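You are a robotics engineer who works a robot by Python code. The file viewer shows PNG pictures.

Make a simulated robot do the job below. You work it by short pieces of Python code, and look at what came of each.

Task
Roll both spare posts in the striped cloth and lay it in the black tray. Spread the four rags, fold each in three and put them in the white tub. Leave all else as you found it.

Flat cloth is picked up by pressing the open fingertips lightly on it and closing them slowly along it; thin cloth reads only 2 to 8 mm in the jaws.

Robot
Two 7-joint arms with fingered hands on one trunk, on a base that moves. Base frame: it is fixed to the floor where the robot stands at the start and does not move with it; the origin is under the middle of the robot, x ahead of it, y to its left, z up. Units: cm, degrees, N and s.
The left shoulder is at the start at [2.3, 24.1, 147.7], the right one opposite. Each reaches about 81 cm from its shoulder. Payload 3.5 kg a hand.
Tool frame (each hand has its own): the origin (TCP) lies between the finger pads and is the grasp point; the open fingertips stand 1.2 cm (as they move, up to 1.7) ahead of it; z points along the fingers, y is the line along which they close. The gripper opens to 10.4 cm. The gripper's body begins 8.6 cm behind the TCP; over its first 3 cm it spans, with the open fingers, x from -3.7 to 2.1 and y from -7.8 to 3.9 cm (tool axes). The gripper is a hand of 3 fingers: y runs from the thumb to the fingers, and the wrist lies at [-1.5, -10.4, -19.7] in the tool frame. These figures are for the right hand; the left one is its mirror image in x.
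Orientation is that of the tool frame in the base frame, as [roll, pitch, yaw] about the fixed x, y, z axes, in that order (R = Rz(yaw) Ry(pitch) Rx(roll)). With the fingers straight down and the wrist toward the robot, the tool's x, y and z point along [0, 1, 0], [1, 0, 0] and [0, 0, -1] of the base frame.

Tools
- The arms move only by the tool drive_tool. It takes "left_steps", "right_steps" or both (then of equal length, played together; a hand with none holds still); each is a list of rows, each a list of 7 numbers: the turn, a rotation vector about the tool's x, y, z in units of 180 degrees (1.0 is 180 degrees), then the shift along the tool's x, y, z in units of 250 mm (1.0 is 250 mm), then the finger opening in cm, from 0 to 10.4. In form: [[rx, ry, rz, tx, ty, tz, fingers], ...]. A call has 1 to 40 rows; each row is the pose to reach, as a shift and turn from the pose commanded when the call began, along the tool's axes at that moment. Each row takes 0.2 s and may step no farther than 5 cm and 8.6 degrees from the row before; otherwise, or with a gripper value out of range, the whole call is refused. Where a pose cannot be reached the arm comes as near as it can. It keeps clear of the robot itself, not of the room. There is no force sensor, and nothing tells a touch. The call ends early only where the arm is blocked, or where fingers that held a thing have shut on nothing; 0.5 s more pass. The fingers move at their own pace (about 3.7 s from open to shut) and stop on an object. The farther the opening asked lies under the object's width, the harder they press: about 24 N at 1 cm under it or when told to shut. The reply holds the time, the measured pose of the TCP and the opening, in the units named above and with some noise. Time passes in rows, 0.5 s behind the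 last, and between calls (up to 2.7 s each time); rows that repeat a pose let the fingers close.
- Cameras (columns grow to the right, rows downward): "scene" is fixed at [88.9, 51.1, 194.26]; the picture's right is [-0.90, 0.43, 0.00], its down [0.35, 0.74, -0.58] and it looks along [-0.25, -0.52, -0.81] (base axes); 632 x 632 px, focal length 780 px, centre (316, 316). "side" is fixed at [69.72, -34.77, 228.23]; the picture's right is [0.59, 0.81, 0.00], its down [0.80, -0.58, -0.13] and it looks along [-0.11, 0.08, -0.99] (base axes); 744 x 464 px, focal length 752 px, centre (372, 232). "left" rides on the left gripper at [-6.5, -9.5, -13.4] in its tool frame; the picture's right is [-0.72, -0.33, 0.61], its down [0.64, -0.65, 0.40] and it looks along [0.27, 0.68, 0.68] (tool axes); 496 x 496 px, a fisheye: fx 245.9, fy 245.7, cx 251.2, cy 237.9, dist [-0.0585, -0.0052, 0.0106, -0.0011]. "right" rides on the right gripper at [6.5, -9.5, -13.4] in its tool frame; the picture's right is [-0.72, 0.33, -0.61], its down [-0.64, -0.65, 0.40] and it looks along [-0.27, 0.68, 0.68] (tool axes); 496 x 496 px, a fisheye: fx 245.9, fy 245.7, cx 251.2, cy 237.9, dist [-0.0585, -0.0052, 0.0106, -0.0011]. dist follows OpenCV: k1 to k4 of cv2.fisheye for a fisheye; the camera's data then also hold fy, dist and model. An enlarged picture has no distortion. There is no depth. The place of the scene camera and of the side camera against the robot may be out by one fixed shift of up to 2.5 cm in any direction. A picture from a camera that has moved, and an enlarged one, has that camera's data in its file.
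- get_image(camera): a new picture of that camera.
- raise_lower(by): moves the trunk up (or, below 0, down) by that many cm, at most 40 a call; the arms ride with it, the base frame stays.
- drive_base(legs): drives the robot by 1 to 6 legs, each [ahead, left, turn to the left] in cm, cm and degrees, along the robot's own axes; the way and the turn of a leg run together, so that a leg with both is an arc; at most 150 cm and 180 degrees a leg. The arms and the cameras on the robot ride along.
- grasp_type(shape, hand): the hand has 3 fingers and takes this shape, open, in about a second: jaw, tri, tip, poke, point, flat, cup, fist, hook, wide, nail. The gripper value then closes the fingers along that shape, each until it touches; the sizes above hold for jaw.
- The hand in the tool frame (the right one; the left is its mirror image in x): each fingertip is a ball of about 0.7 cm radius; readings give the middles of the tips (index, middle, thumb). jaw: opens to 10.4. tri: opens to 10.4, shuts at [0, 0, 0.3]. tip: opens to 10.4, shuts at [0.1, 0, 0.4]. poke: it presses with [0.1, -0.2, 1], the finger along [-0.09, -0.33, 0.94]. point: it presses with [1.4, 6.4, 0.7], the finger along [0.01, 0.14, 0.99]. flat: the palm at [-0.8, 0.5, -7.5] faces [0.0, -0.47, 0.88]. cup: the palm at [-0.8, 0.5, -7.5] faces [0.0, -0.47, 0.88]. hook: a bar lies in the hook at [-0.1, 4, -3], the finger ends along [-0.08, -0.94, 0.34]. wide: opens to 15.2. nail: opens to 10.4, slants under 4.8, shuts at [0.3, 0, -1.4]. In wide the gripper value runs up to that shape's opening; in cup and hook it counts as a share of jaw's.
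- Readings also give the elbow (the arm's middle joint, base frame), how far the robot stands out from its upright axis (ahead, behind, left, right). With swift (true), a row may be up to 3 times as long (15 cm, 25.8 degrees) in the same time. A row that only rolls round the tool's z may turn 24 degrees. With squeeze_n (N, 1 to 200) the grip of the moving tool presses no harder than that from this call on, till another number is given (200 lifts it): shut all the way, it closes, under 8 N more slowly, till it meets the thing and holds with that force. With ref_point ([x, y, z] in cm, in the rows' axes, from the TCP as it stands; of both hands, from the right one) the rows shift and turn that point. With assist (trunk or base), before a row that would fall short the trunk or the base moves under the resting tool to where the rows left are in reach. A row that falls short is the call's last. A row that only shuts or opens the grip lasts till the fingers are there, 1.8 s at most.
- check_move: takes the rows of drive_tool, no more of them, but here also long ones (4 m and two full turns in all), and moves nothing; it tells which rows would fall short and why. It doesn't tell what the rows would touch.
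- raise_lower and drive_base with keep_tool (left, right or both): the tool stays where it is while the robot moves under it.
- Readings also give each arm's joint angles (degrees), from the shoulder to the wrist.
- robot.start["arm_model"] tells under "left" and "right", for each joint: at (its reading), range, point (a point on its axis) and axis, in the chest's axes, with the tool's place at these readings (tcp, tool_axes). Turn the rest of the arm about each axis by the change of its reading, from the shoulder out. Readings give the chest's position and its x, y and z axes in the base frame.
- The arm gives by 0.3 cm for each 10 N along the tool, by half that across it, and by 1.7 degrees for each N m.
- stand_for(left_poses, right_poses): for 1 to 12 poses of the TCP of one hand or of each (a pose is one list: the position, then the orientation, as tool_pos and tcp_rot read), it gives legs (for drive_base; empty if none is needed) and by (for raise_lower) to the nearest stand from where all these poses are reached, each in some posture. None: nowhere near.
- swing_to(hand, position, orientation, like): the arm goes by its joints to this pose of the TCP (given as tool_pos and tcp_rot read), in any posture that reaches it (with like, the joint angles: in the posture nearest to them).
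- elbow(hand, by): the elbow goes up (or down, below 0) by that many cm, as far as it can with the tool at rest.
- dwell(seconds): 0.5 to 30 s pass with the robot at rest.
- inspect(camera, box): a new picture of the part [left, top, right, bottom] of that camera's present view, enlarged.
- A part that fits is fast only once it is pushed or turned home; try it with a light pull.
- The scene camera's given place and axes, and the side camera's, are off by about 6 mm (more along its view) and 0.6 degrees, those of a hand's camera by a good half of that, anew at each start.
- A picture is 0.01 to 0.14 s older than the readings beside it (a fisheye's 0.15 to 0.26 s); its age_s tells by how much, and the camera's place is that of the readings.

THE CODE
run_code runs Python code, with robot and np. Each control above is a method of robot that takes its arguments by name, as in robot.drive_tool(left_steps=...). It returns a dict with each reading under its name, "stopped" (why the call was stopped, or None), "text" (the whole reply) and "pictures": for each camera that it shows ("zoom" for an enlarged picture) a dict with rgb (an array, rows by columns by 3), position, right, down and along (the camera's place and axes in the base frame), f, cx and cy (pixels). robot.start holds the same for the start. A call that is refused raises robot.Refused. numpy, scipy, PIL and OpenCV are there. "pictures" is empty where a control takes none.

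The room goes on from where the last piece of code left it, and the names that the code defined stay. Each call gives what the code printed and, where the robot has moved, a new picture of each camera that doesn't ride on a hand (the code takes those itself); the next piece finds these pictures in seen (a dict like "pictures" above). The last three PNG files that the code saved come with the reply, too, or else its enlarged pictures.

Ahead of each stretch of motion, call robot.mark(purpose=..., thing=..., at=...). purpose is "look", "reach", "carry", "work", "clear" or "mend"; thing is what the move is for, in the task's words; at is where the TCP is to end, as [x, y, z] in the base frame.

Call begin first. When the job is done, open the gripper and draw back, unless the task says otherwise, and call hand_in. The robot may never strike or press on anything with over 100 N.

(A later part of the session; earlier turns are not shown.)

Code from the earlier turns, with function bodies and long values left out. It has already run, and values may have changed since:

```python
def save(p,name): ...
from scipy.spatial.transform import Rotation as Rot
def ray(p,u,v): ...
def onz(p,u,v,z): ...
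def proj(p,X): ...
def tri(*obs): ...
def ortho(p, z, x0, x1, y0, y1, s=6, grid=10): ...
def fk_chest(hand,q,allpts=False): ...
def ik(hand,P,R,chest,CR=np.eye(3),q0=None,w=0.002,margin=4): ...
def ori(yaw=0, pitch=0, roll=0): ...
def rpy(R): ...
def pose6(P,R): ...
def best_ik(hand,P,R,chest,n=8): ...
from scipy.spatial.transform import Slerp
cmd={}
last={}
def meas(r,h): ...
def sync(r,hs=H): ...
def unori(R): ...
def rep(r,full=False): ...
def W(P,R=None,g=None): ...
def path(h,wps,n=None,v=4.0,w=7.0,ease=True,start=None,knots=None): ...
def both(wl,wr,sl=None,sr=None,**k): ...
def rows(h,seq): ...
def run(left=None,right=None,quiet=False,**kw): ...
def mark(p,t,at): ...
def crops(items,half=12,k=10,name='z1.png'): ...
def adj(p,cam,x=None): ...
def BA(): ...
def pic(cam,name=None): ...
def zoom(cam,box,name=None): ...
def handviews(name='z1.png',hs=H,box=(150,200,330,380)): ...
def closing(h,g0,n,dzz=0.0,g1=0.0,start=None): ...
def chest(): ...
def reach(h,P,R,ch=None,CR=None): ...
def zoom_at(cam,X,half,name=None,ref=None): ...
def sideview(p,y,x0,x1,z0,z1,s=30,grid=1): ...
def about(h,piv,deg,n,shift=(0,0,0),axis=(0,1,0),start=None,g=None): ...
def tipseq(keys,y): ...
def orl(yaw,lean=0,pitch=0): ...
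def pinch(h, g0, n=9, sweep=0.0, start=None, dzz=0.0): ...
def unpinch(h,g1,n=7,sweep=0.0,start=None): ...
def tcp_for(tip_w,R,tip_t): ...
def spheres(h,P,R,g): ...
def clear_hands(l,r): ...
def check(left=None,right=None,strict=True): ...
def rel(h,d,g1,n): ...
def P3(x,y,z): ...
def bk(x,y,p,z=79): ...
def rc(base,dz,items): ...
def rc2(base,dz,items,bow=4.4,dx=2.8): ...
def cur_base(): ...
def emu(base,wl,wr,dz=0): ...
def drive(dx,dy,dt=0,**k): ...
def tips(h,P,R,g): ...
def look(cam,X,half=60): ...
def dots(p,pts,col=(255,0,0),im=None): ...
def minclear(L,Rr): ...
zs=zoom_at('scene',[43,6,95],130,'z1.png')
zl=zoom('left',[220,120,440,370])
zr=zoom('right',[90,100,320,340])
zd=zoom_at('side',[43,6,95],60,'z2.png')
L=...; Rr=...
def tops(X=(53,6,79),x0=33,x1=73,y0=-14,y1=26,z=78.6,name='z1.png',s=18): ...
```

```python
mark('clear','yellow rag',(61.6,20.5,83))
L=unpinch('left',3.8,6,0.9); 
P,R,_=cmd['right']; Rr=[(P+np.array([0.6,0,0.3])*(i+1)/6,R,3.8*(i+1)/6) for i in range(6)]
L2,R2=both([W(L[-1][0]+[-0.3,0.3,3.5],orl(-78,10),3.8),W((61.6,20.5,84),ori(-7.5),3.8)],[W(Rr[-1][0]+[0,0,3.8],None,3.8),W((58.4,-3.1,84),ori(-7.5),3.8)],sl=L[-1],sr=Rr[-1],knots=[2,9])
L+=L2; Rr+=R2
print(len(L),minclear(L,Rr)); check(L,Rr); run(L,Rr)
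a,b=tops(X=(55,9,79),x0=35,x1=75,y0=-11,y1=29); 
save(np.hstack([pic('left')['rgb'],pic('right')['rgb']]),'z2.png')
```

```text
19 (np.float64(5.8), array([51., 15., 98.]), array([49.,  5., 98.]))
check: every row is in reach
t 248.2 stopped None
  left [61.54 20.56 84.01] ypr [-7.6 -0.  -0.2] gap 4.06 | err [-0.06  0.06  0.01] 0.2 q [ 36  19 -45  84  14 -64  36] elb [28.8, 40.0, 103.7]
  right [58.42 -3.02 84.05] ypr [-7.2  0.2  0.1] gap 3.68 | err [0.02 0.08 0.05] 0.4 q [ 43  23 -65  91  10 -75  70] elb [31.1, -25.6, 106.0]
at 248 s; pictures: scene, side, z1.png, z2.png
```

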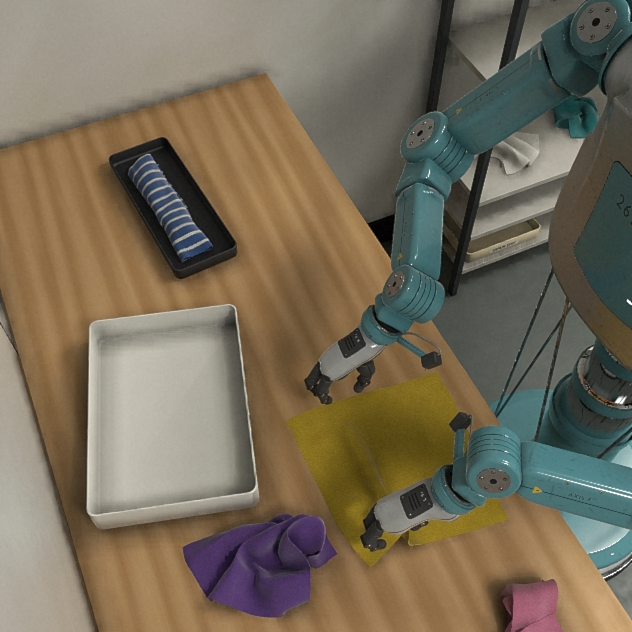

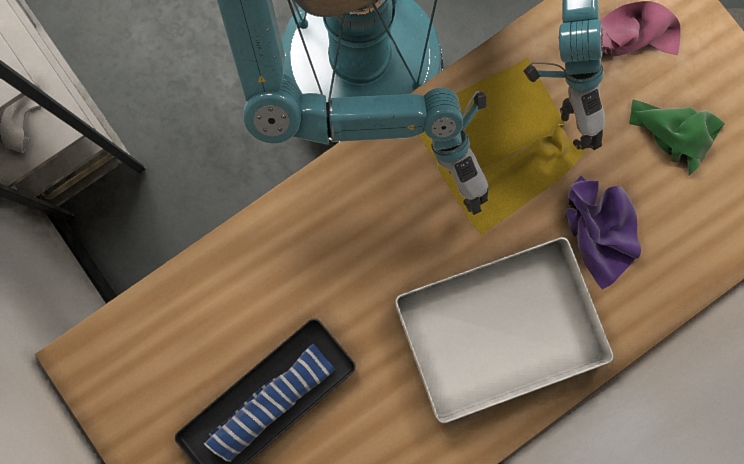

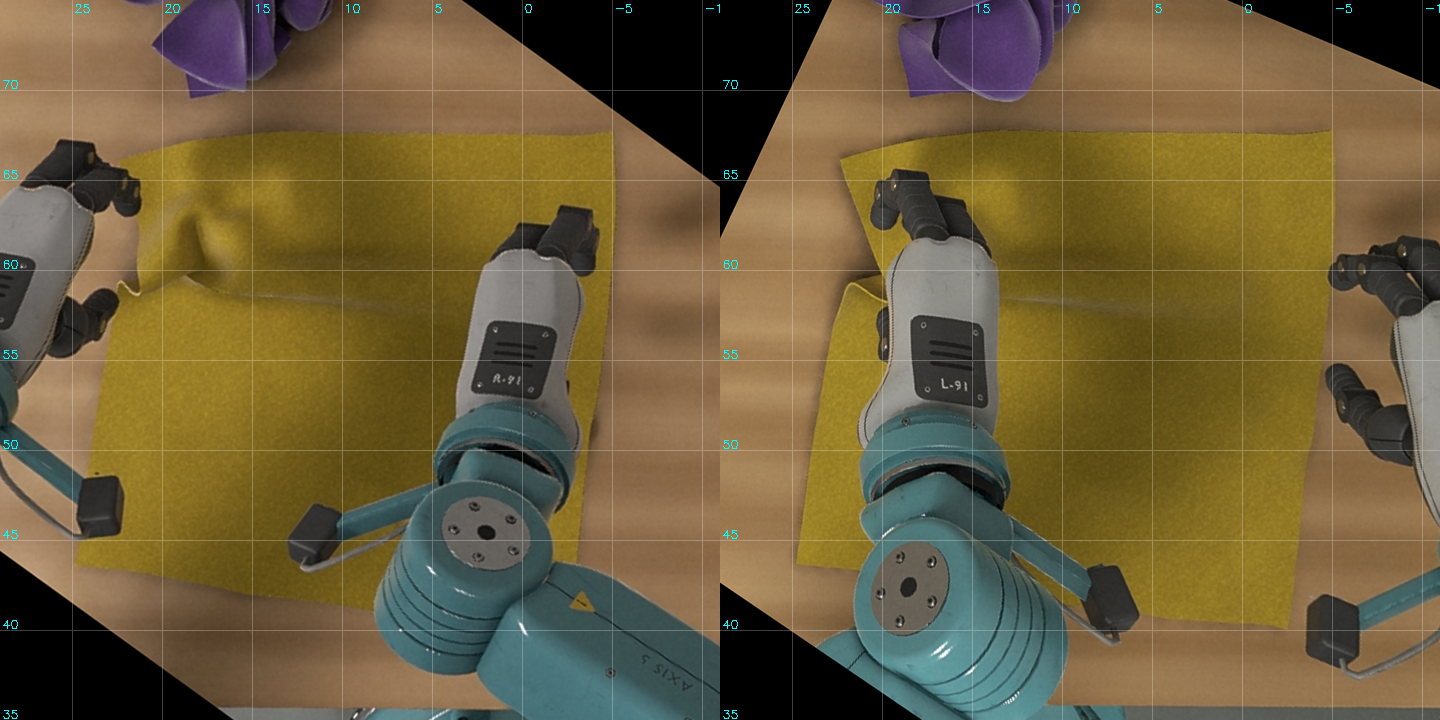

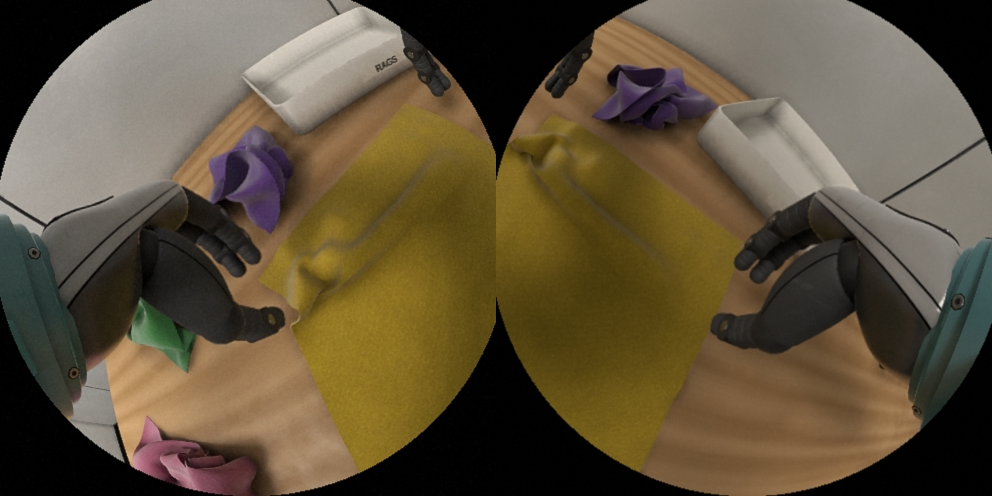

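```python
zl=look('left',(61,19,79),75); zr=look('right',(61,19,79),45)
save(np.hstack([zl['rgb'],zr['rgb']]),'z1.png')
save(ortho(zl,78.6,52,72,10,30,s=35,grid=2),'z2.png')
```

```text
at 248 s; pictures: z1.png, z2.png
```

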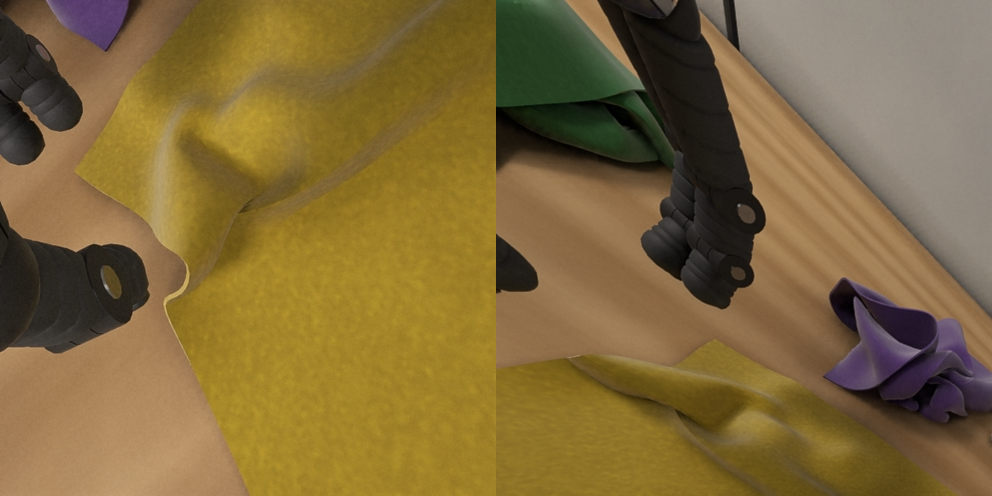

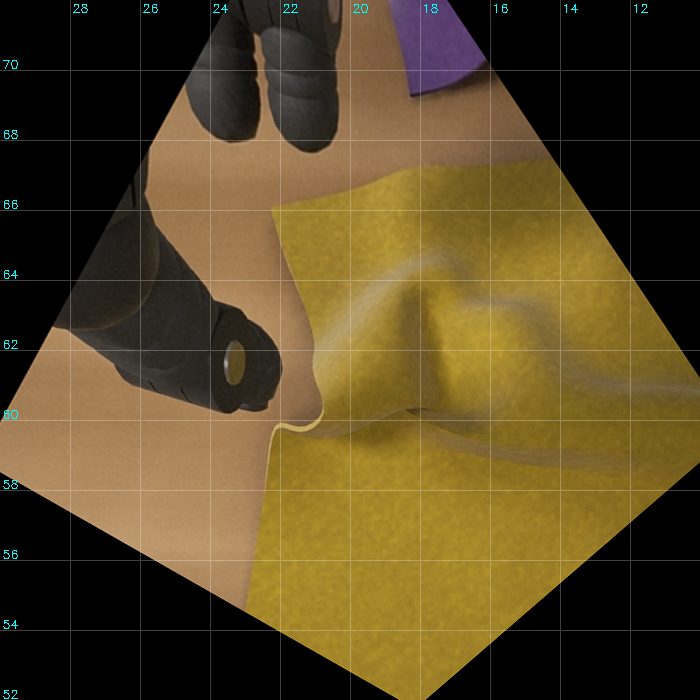

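```python
mark('work','yellow rag (smooth out)',(63.1,20.1,79.1))
R=ori(-6); P0=np.array([61.25,20.35,79.1])
L=path('left',[W(P0+[0,0,2.5],R,6.0),W(P0,R,6.0)],knots=[3,2.5])
yh=R[:,1]
L+=[(P0+yh*0.5*(g-6.0),R,float(g)) for g in np.linspace(6,9.8,8)[1:]]
L+=[L[-1]]
L+=path('left',[W(L[-1][0]+[-0.2,0,2.2],R,9.8),W((61.8,20.3,84),ori(-7.5),3.8)],start=L[-1],knots=[2,8])
print(len(L)); check(L); run(L)
a,b=tops(X=(55,9,79),x0=35,x1=75,y0=-11,y1=29); 
zl=look('left',(61,19,79),90); save(zl,'z2.png')
```

```text
24
check: every row is in reach
t 253.5 stopped None
  left [61.78 20.33 84.02] ypr [-7.2  0.1 -0.1] gap 4.06 | err [-0.02  0.03  0.02] 0.3 q [ 36  19 -46  84  14 -64  37] elb [29.0, 39.8, 103.8]
  right [58.43 -3.02 84.05] ypr [-7.2  0.2  0.1] gap 3.68 | err [0.03 0.08 0.05] 0.4 q [ 43  23 -65  91  10 -74  70] elb [31.1, -25.6, 106.0]
at 254 s; pictures: scene, side, z1.png, z2.png
```

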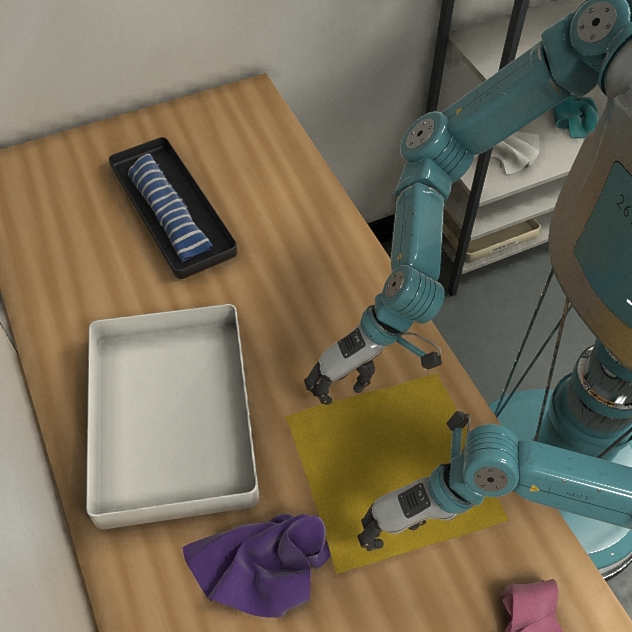

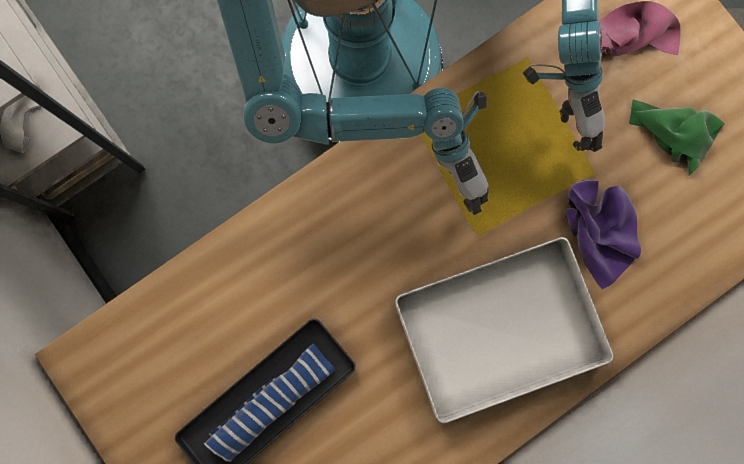

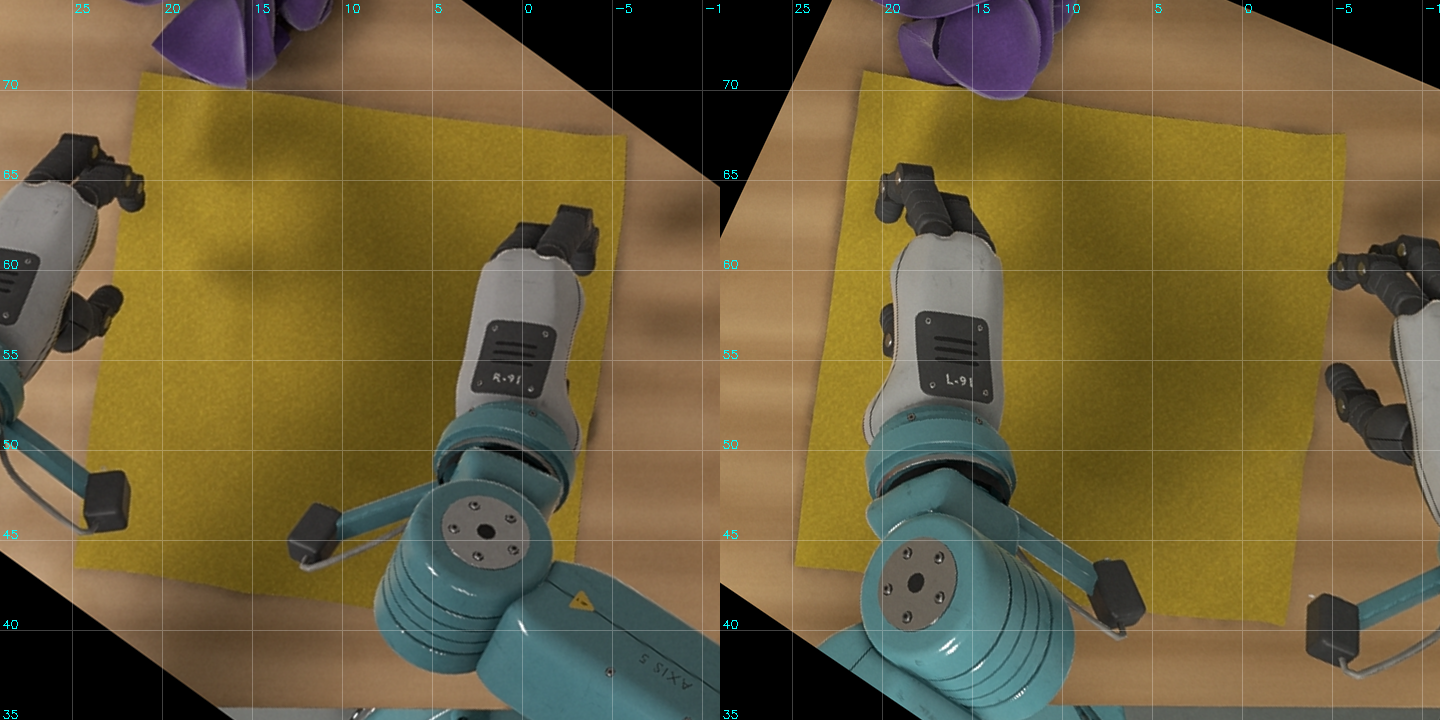

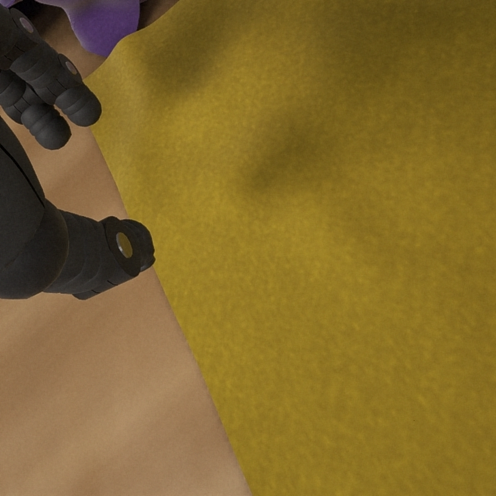

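```python
def frame(NL,NR,FR,FL):
    NL,NR,FR,FL=[np.array(p,float) for p in (NL,NR,FR,FL)]
    def at(u,v):  # u: 0 near..1 far, v: 0 right..1 left
        return (1-u)*((1-v)*NR+v*NL)+u*((1-v)*FR+v*FL)
    ex=at(1,.5)-at(0,.5); D=np.linalg.norm(ex); ey=at(.5,1)-at(.5,0); Wd=np.linalg.norm(ey)
    return at,D,Wd,np.degrees(np.arctan2(ex[1],ex[0]))
at,D,Wd,yw=frame((43.6,24.85),(40.3,-2.3),(67.5,-5.75),(71.05,21.1)); print(D,Wd,yw)
p3=lambda p,z: np.array([p[0],p[1],z])
gl=(p3(at(2/3,1-2/Wd),79.0),ori(yw),3.8); gr=(p3(at(2/3,2/Wd),79.0),ori(yw),3.8); print(gl[0],gr[0])
mark('reach','yellow rag',gl[0])
L=path('left',[gl],n=4)+pinch('left',3.8,10,0,start=gl); Rr=path('right',[gr],n=4)+pinch('right',3.8,10,0,start=gr)
run(L,Rr,squeeze_n=20); handviews('z1.png',box=(120,170,340,390))
```

```text
27.561125249162092 27.216366858932513 -7.505349532874234
[61.65 20.37 79.  ] [58.69 -2.62 79.  ]
t 257.8 stopped None
  left [61.61 20.4  79.18] ypr [-7.6  0.2 -0.1] gap 0.5 | err [-0.04  0.03  0.18] 0.2 q [ 34  16 -46  75  11 -55  36] elb [28.4, 38.6, 103.0]
  right [58.68 -2.59 79.14] ypr [-7.7  0.3  0.1] gap 1.05 | err [-0.01  0.03  0.14] 0.4 q [ 41  19 -66  81   6 -67  71] elb [30.4, -23.6, 104.6]
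at 258 s; pictures: scene, side, z1.png
```

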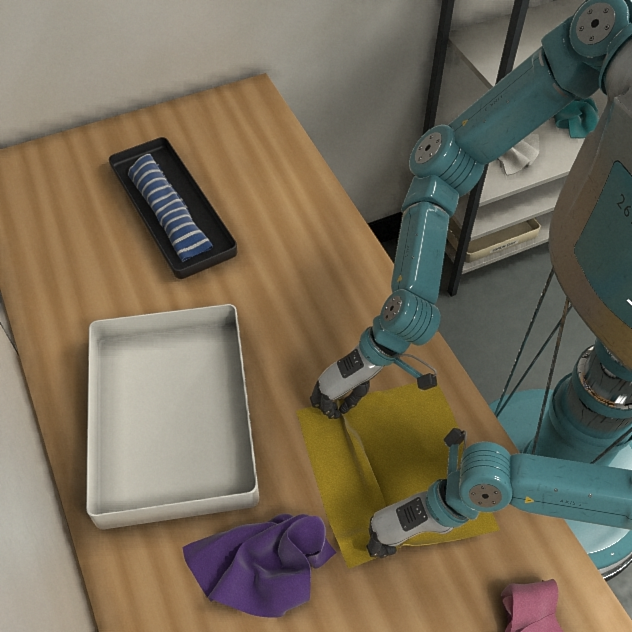

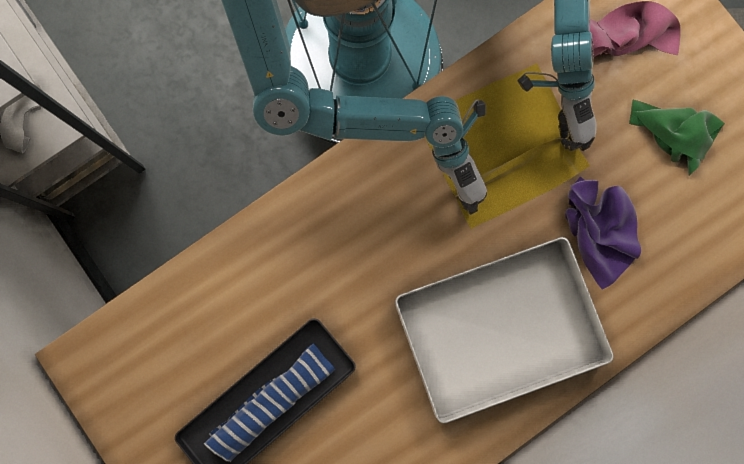

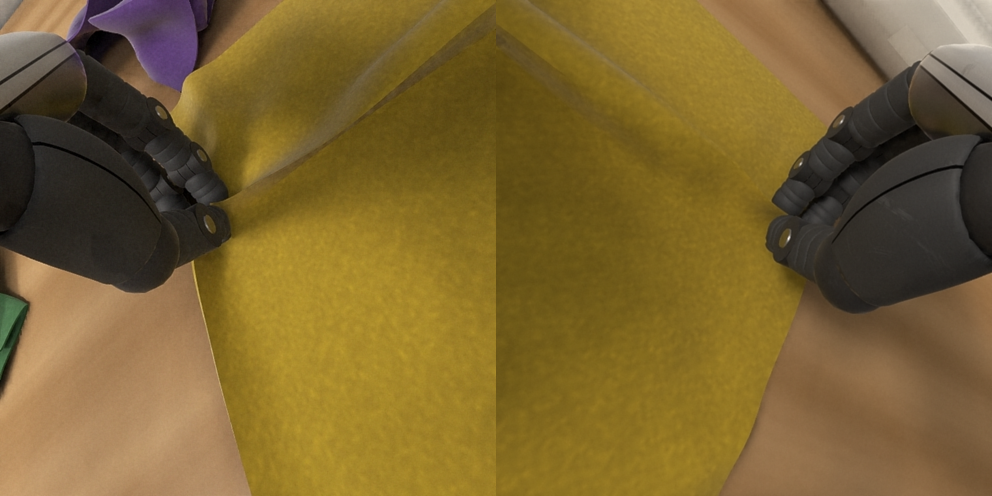

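```python
handviews('z1.png',box=(205,245,285,325))
a,b=tops(X=(55,9,79),x0=35,x1=75,y0=-11,y1=29,name='z2.png')
print(last['left_fingertips'],last['right_fingertips'])
```

```text
[[-0.71, 0.75, 0.31], [1.09, 0.65, 0.13], [-0.06, -0.56, 0.12]] [[0.65, 1.0, 0.29], [-0.96, 1.06, 0.22], [0.12, -0.4, -0.01]]
at 258 s; pictures: z1.png, z2.png
```

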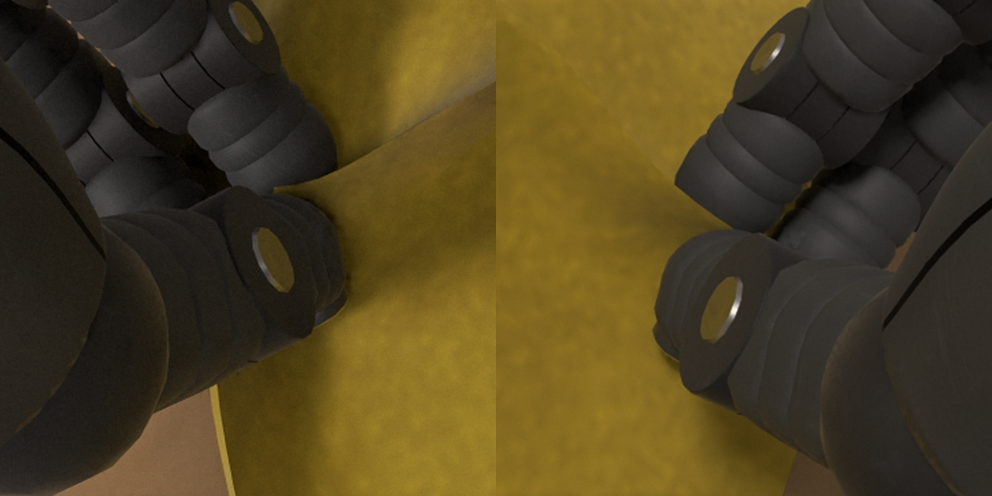

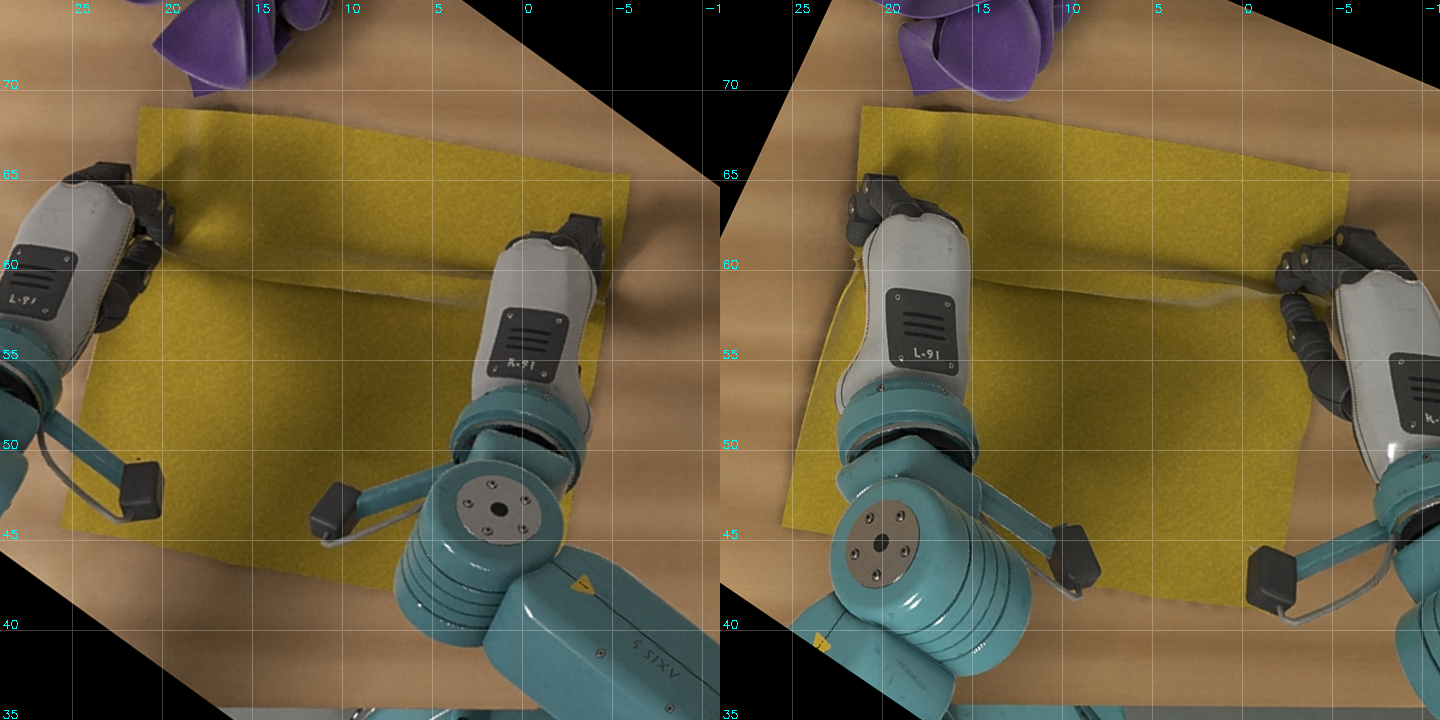

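```python
def arc(h,P1,R1,hgt,n):
    P0,R0_,g=cmd[h]; S=Slerp([0,1],Rot.from_matrix([R0_,R1])); out=[]
    for i in range(1,n+1):
        u=i/n; s=0.5*(1-np.cos(np.pi*u)); s=0.75*s+0.25*u
        out.append((P0+(np.array(P1)-P0)*s+[0,0,hgt*np.sin(np.pi*u)],S(s).as_matrix(),0.0))
    return out
mark('work','yellow rag (fold in three)',(46.95,23.1,80.6))
L=arc('left',(46.95,23.1,80.6),ori(-9.5,10),5.2,14); Rr=arc('right',(42.95,0.05,80.6),ori(-9.5,10),5.2,14)
check(L,Rr); run(L,Rr)
a,b=tops(X=(50,11,79),x0=33,x1=68,y0=-7,y1=31,name='z2.png'); handviews('z1.png',box=(90,150,350,410))
```

```text
check: every row is in reach
t 261.2 stopped None
  left [46.94 23.14 80.59] ypr [-9.4  9.8 -0. ] gap 0.34 | err [-0.01  0.04 -0.01] 0.2 q [  6  34 -46 113 -10 -55  52] elb [14.8, 47.2, 101.5]
  right [42.94  0.09 80.65] ypr [-9.5 10.1  0. ] gap 0.85 | err [-0.01  0.04  0.05] 0.1 q [ 25  25 -79 110 -22 -89  90] elb [22.8, -26.2, 101.1]
at 261 s; pictures: scene, side, z2.png, z1.png
```

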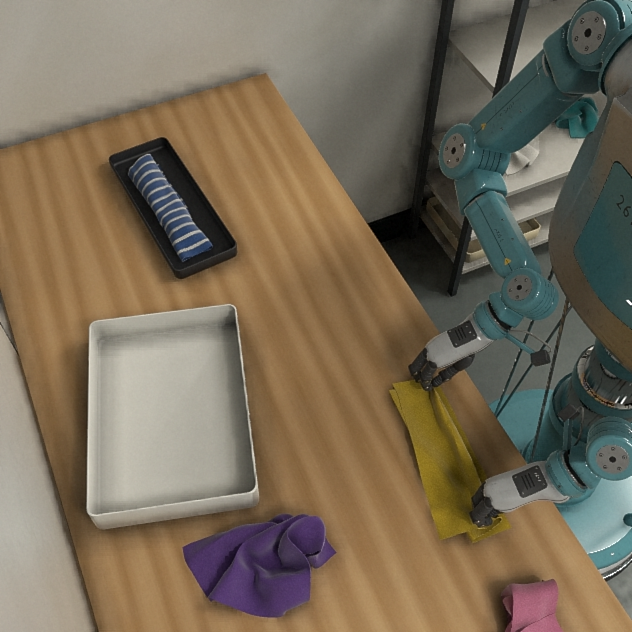

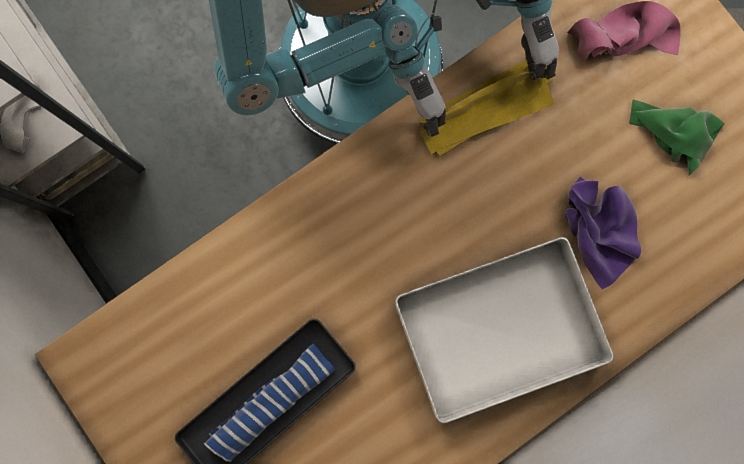

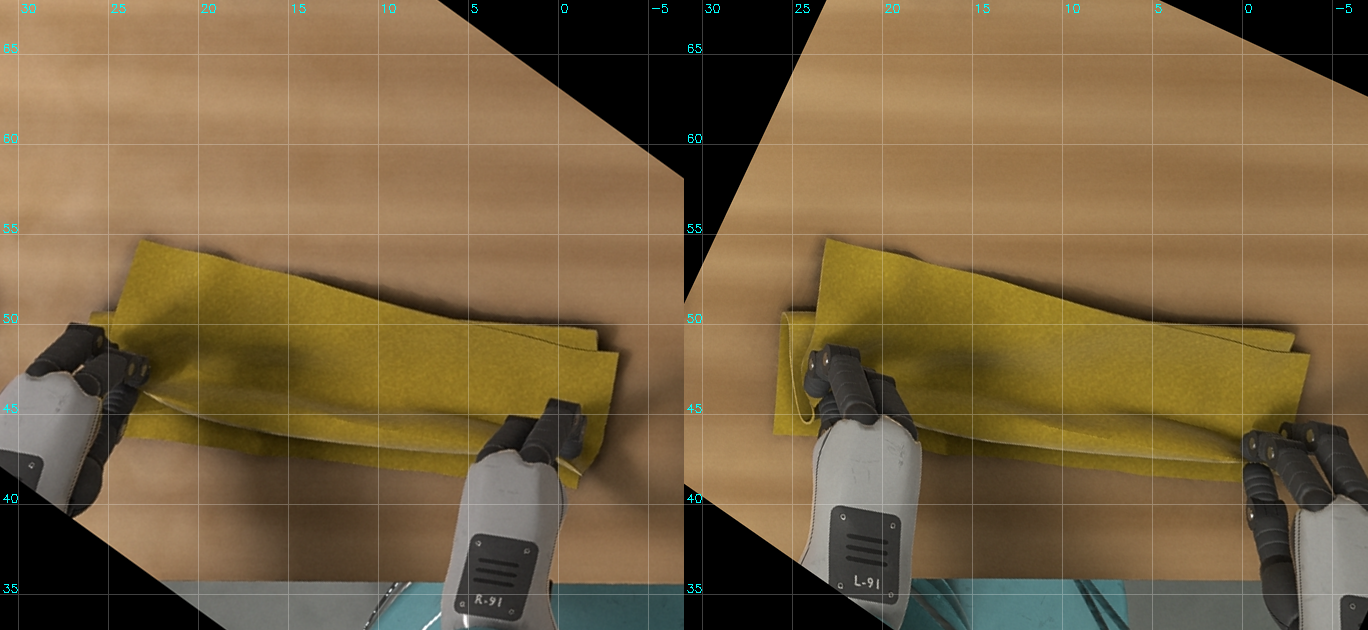

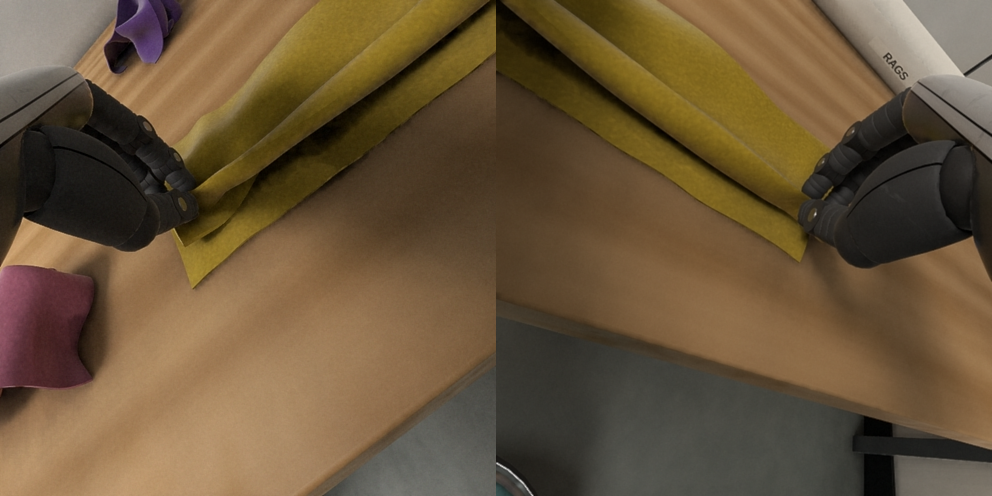

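```python
a=zoom_at('scene',(48,23,79),45,'z1.png')
save(np.hstack([look('left',(46,22,79.5),40)['rgb'],look('right',(43,1,79.5),40)['rgb']]),'z2.png')
save(np.hstack([look('left',(45,5,79.5),50)['rgb'],look('right',(47,20,79.5),50)['rgb']]),'z3.png')
```

```text
at 261 s; pictures: z1.png, z2.png, z3.png
```

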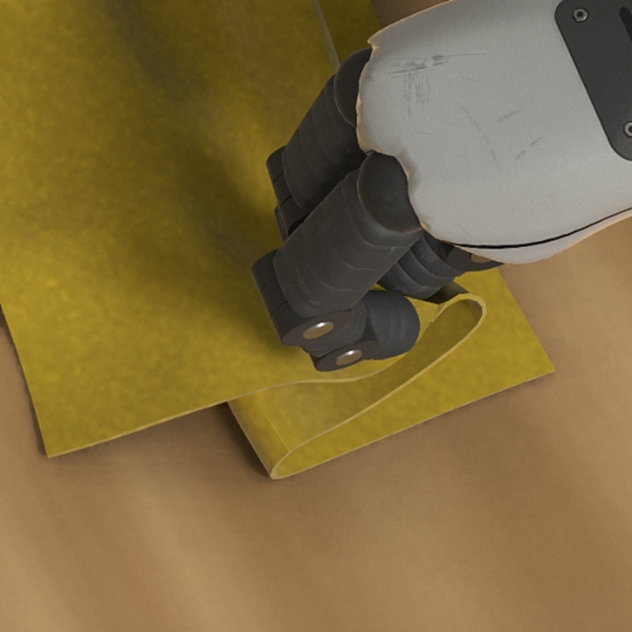

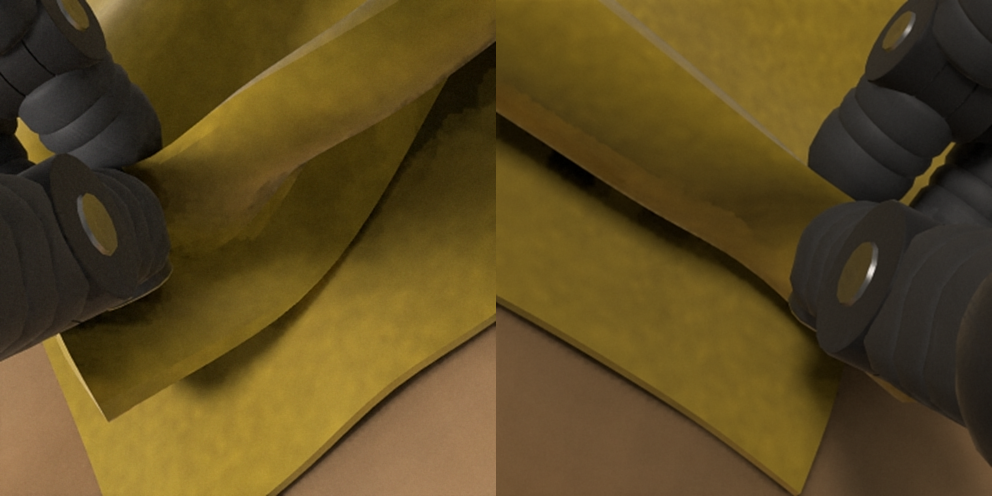

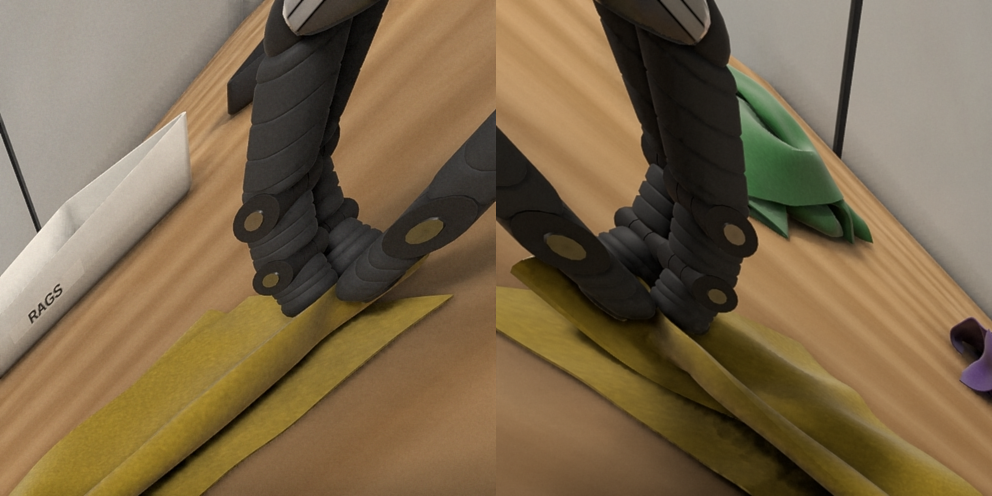

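```python
for pit in (30,40,50):
    for yw_ in (-9.5,-25):
        emu(cur_base()[:2],[((51.5,22,85.5),ori(yw_,pit)),((45.6,23.2,80.8),ori(yw_,pit))],None)
    R=ori(-9.5,pit); S,rr=spheres('left',np.array([45.6,23.2,80.8]),R,0.3); print(pit,(S[:,2]-rr).min().round(2),S[(S[:,2]-rr).argmin()].round(1))
```

```text
[7.05 8.11] 0 every row is in reach
[7.05 8.11] 0 every row is in reach
30 79.39 [45.  23.3 80.1]
[7.05 8.11] 0 every row is in reach
[7.05 8.11] 0 every row is in reach
40 79.29 [45.1 23.3 80. ]
[7.05 8.11] 0 every row is in reach
[7.05 8.11] 0 every row is in reach
50 79.22 [45.3 23.3 79.9]
at 261 s; pictures: scene, side
```

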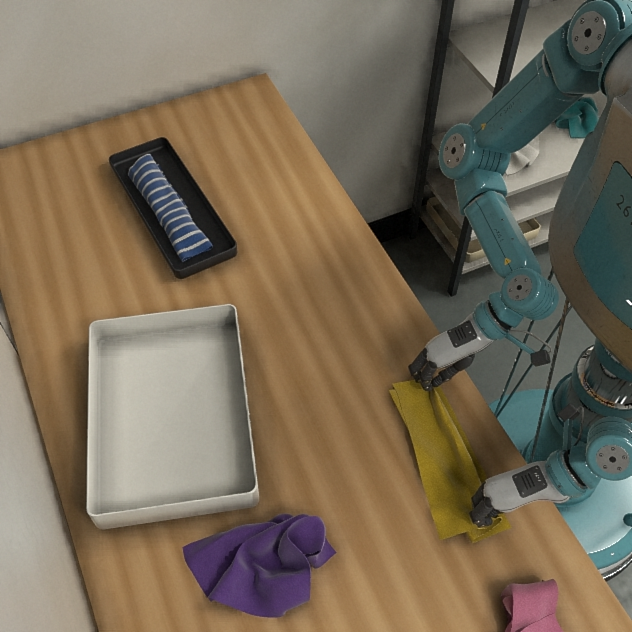

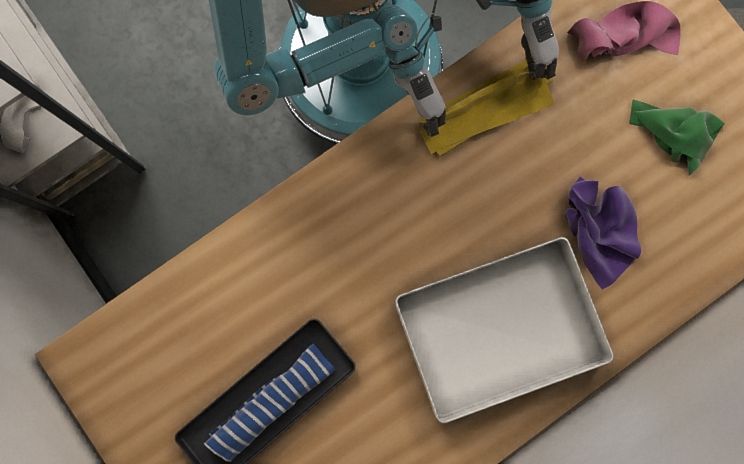

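```python
mark('mend','yellow rag (even out the fold)',(52,22.2,85.5))
L,Rr=both([W((48.5,22.8,83.8),ori(-9.5,27)),W((52,22.2,85.5),ori(-9.5,45))],[W((43.8,-0.05,82.3),ori(-9.5,10)),W((45.3,-0.1,83.6),ori(-9.5,10))],knots=[3,3])
check(L,Rr); run(L,Rr)
a=zoom_at('scene',(50,23,81),55,'z1.png')
a,b=tops(X=(50,11,79),x0=33,x1=68,y0=-7,y1=31,name='z2.png'); save(np.hstack([look('left',(49,22,82),70)['rgb'],look('right',(49,20,81),60)['rgb']]),'z3.png')
```

```text
check: every row is in reach
t 262.9 stopped None
  left [51.94 22.28 85.45] ypr [-9.4 44.9 -0.1] gap 0.34 | err [-0.06  0.08 -0.05] 0.1 q [ -9  20 -29 103 -79 -22  93] elb [7.8, 41.1, 99.0]
  right [45.32 -0.06 83.61] ypr [-9.5 10.   0. ] gap 0.85 | err [0.02 0.04 0.01] 0.0 q [ 28  25 -76 113 -18 -91  85] elb [24.3, -26.3, 101.8]
at 263 s; pictures: scene, side, z1.png, z2.png, z3.png
```

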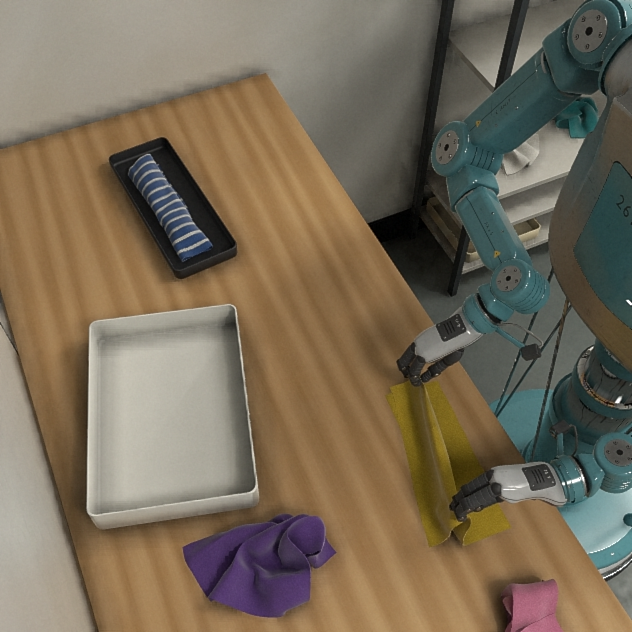

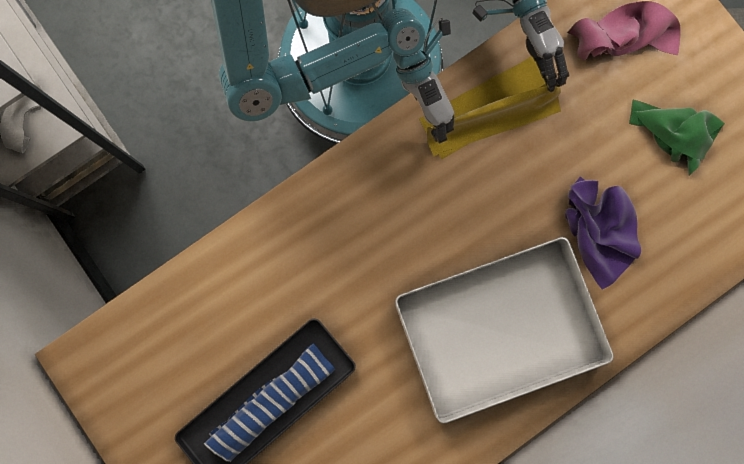

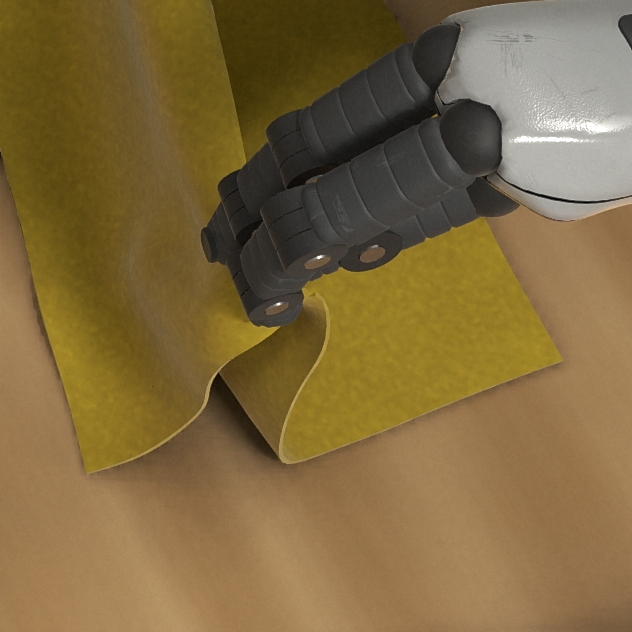

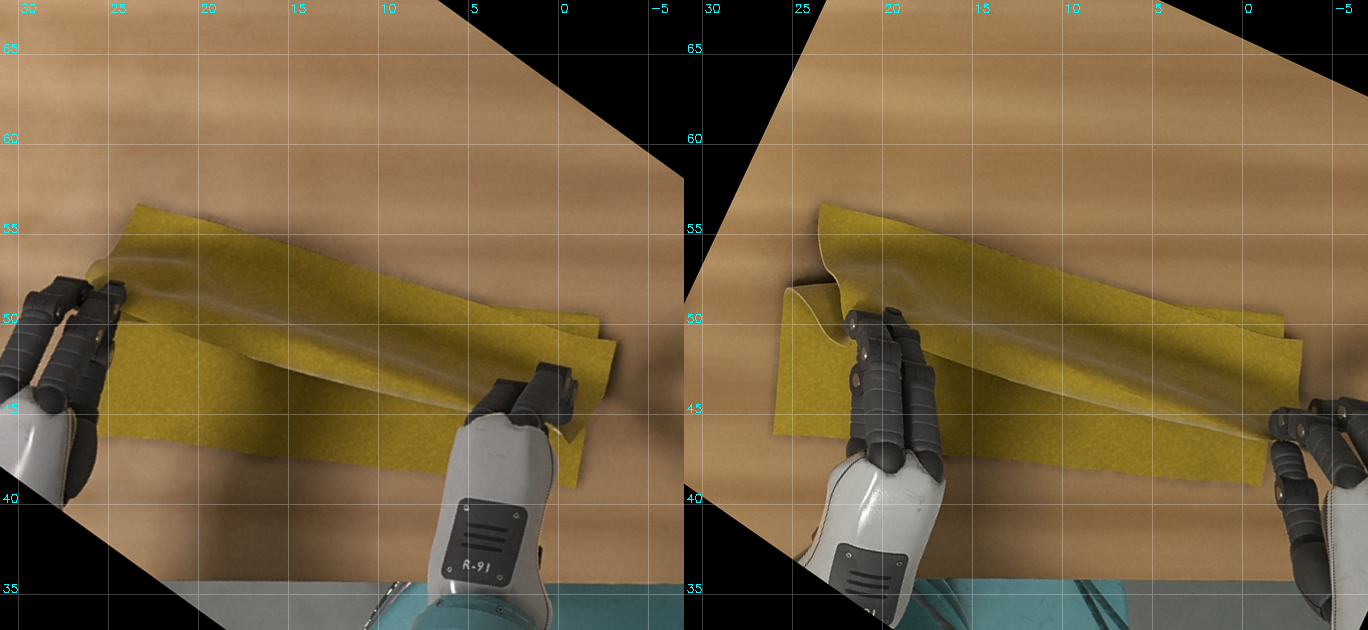

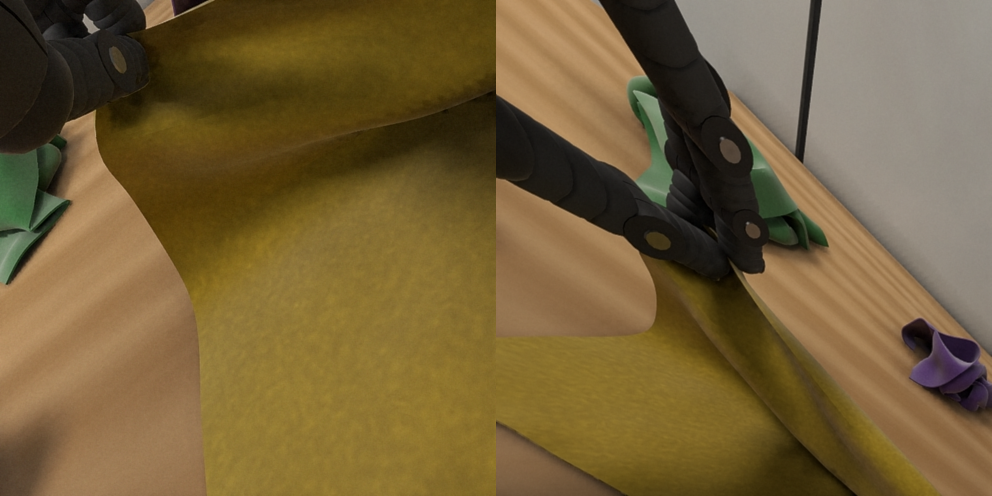

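```python
mark('work','yellow rag (fold in three)',(45.2,23.4,80.7))
L,Rr=both([W((48.4,22.9,84.0)),W((46.0,23.3,81.9)),W((45.2,23.4,80.7))],[W((44.4,0.0,82.6)),W((43.7,0.1,81.3)),W((43.4,0.15,80.6))],knots=[3,2.6,1.4])
check(L,Rr); run(L,Rr)
a=zoom_at('scene',(48,23,80),55,'z1.png')
a,b=tops(X=(50,11,79),x0=33,x1=68,y0=-7,y1=31,name='z2.png')
```

```text
check: every row is in reach
t 265.0 stopped None
  left [45.16 23.43 80.69] ypr [-9.4 45.  -0.1] gap 0.34 | err [-0.04  0.03 -0.01] 0.1 q [ -15   26  -36   98 -103  -32  120] elb [4.9, 43.6, 100.5]
  right [43.38  0.18 80.62] ypr [-9.5 10.   0. ] gap 0.85 | err [-0.02  0.03  0.02] 0.0 q [ 25  24 -78 110 -22 -88  89] elb [22.7, -26.0, 100.9]
at 265 s; pictures: scene, side, z1.png, z2.png
```

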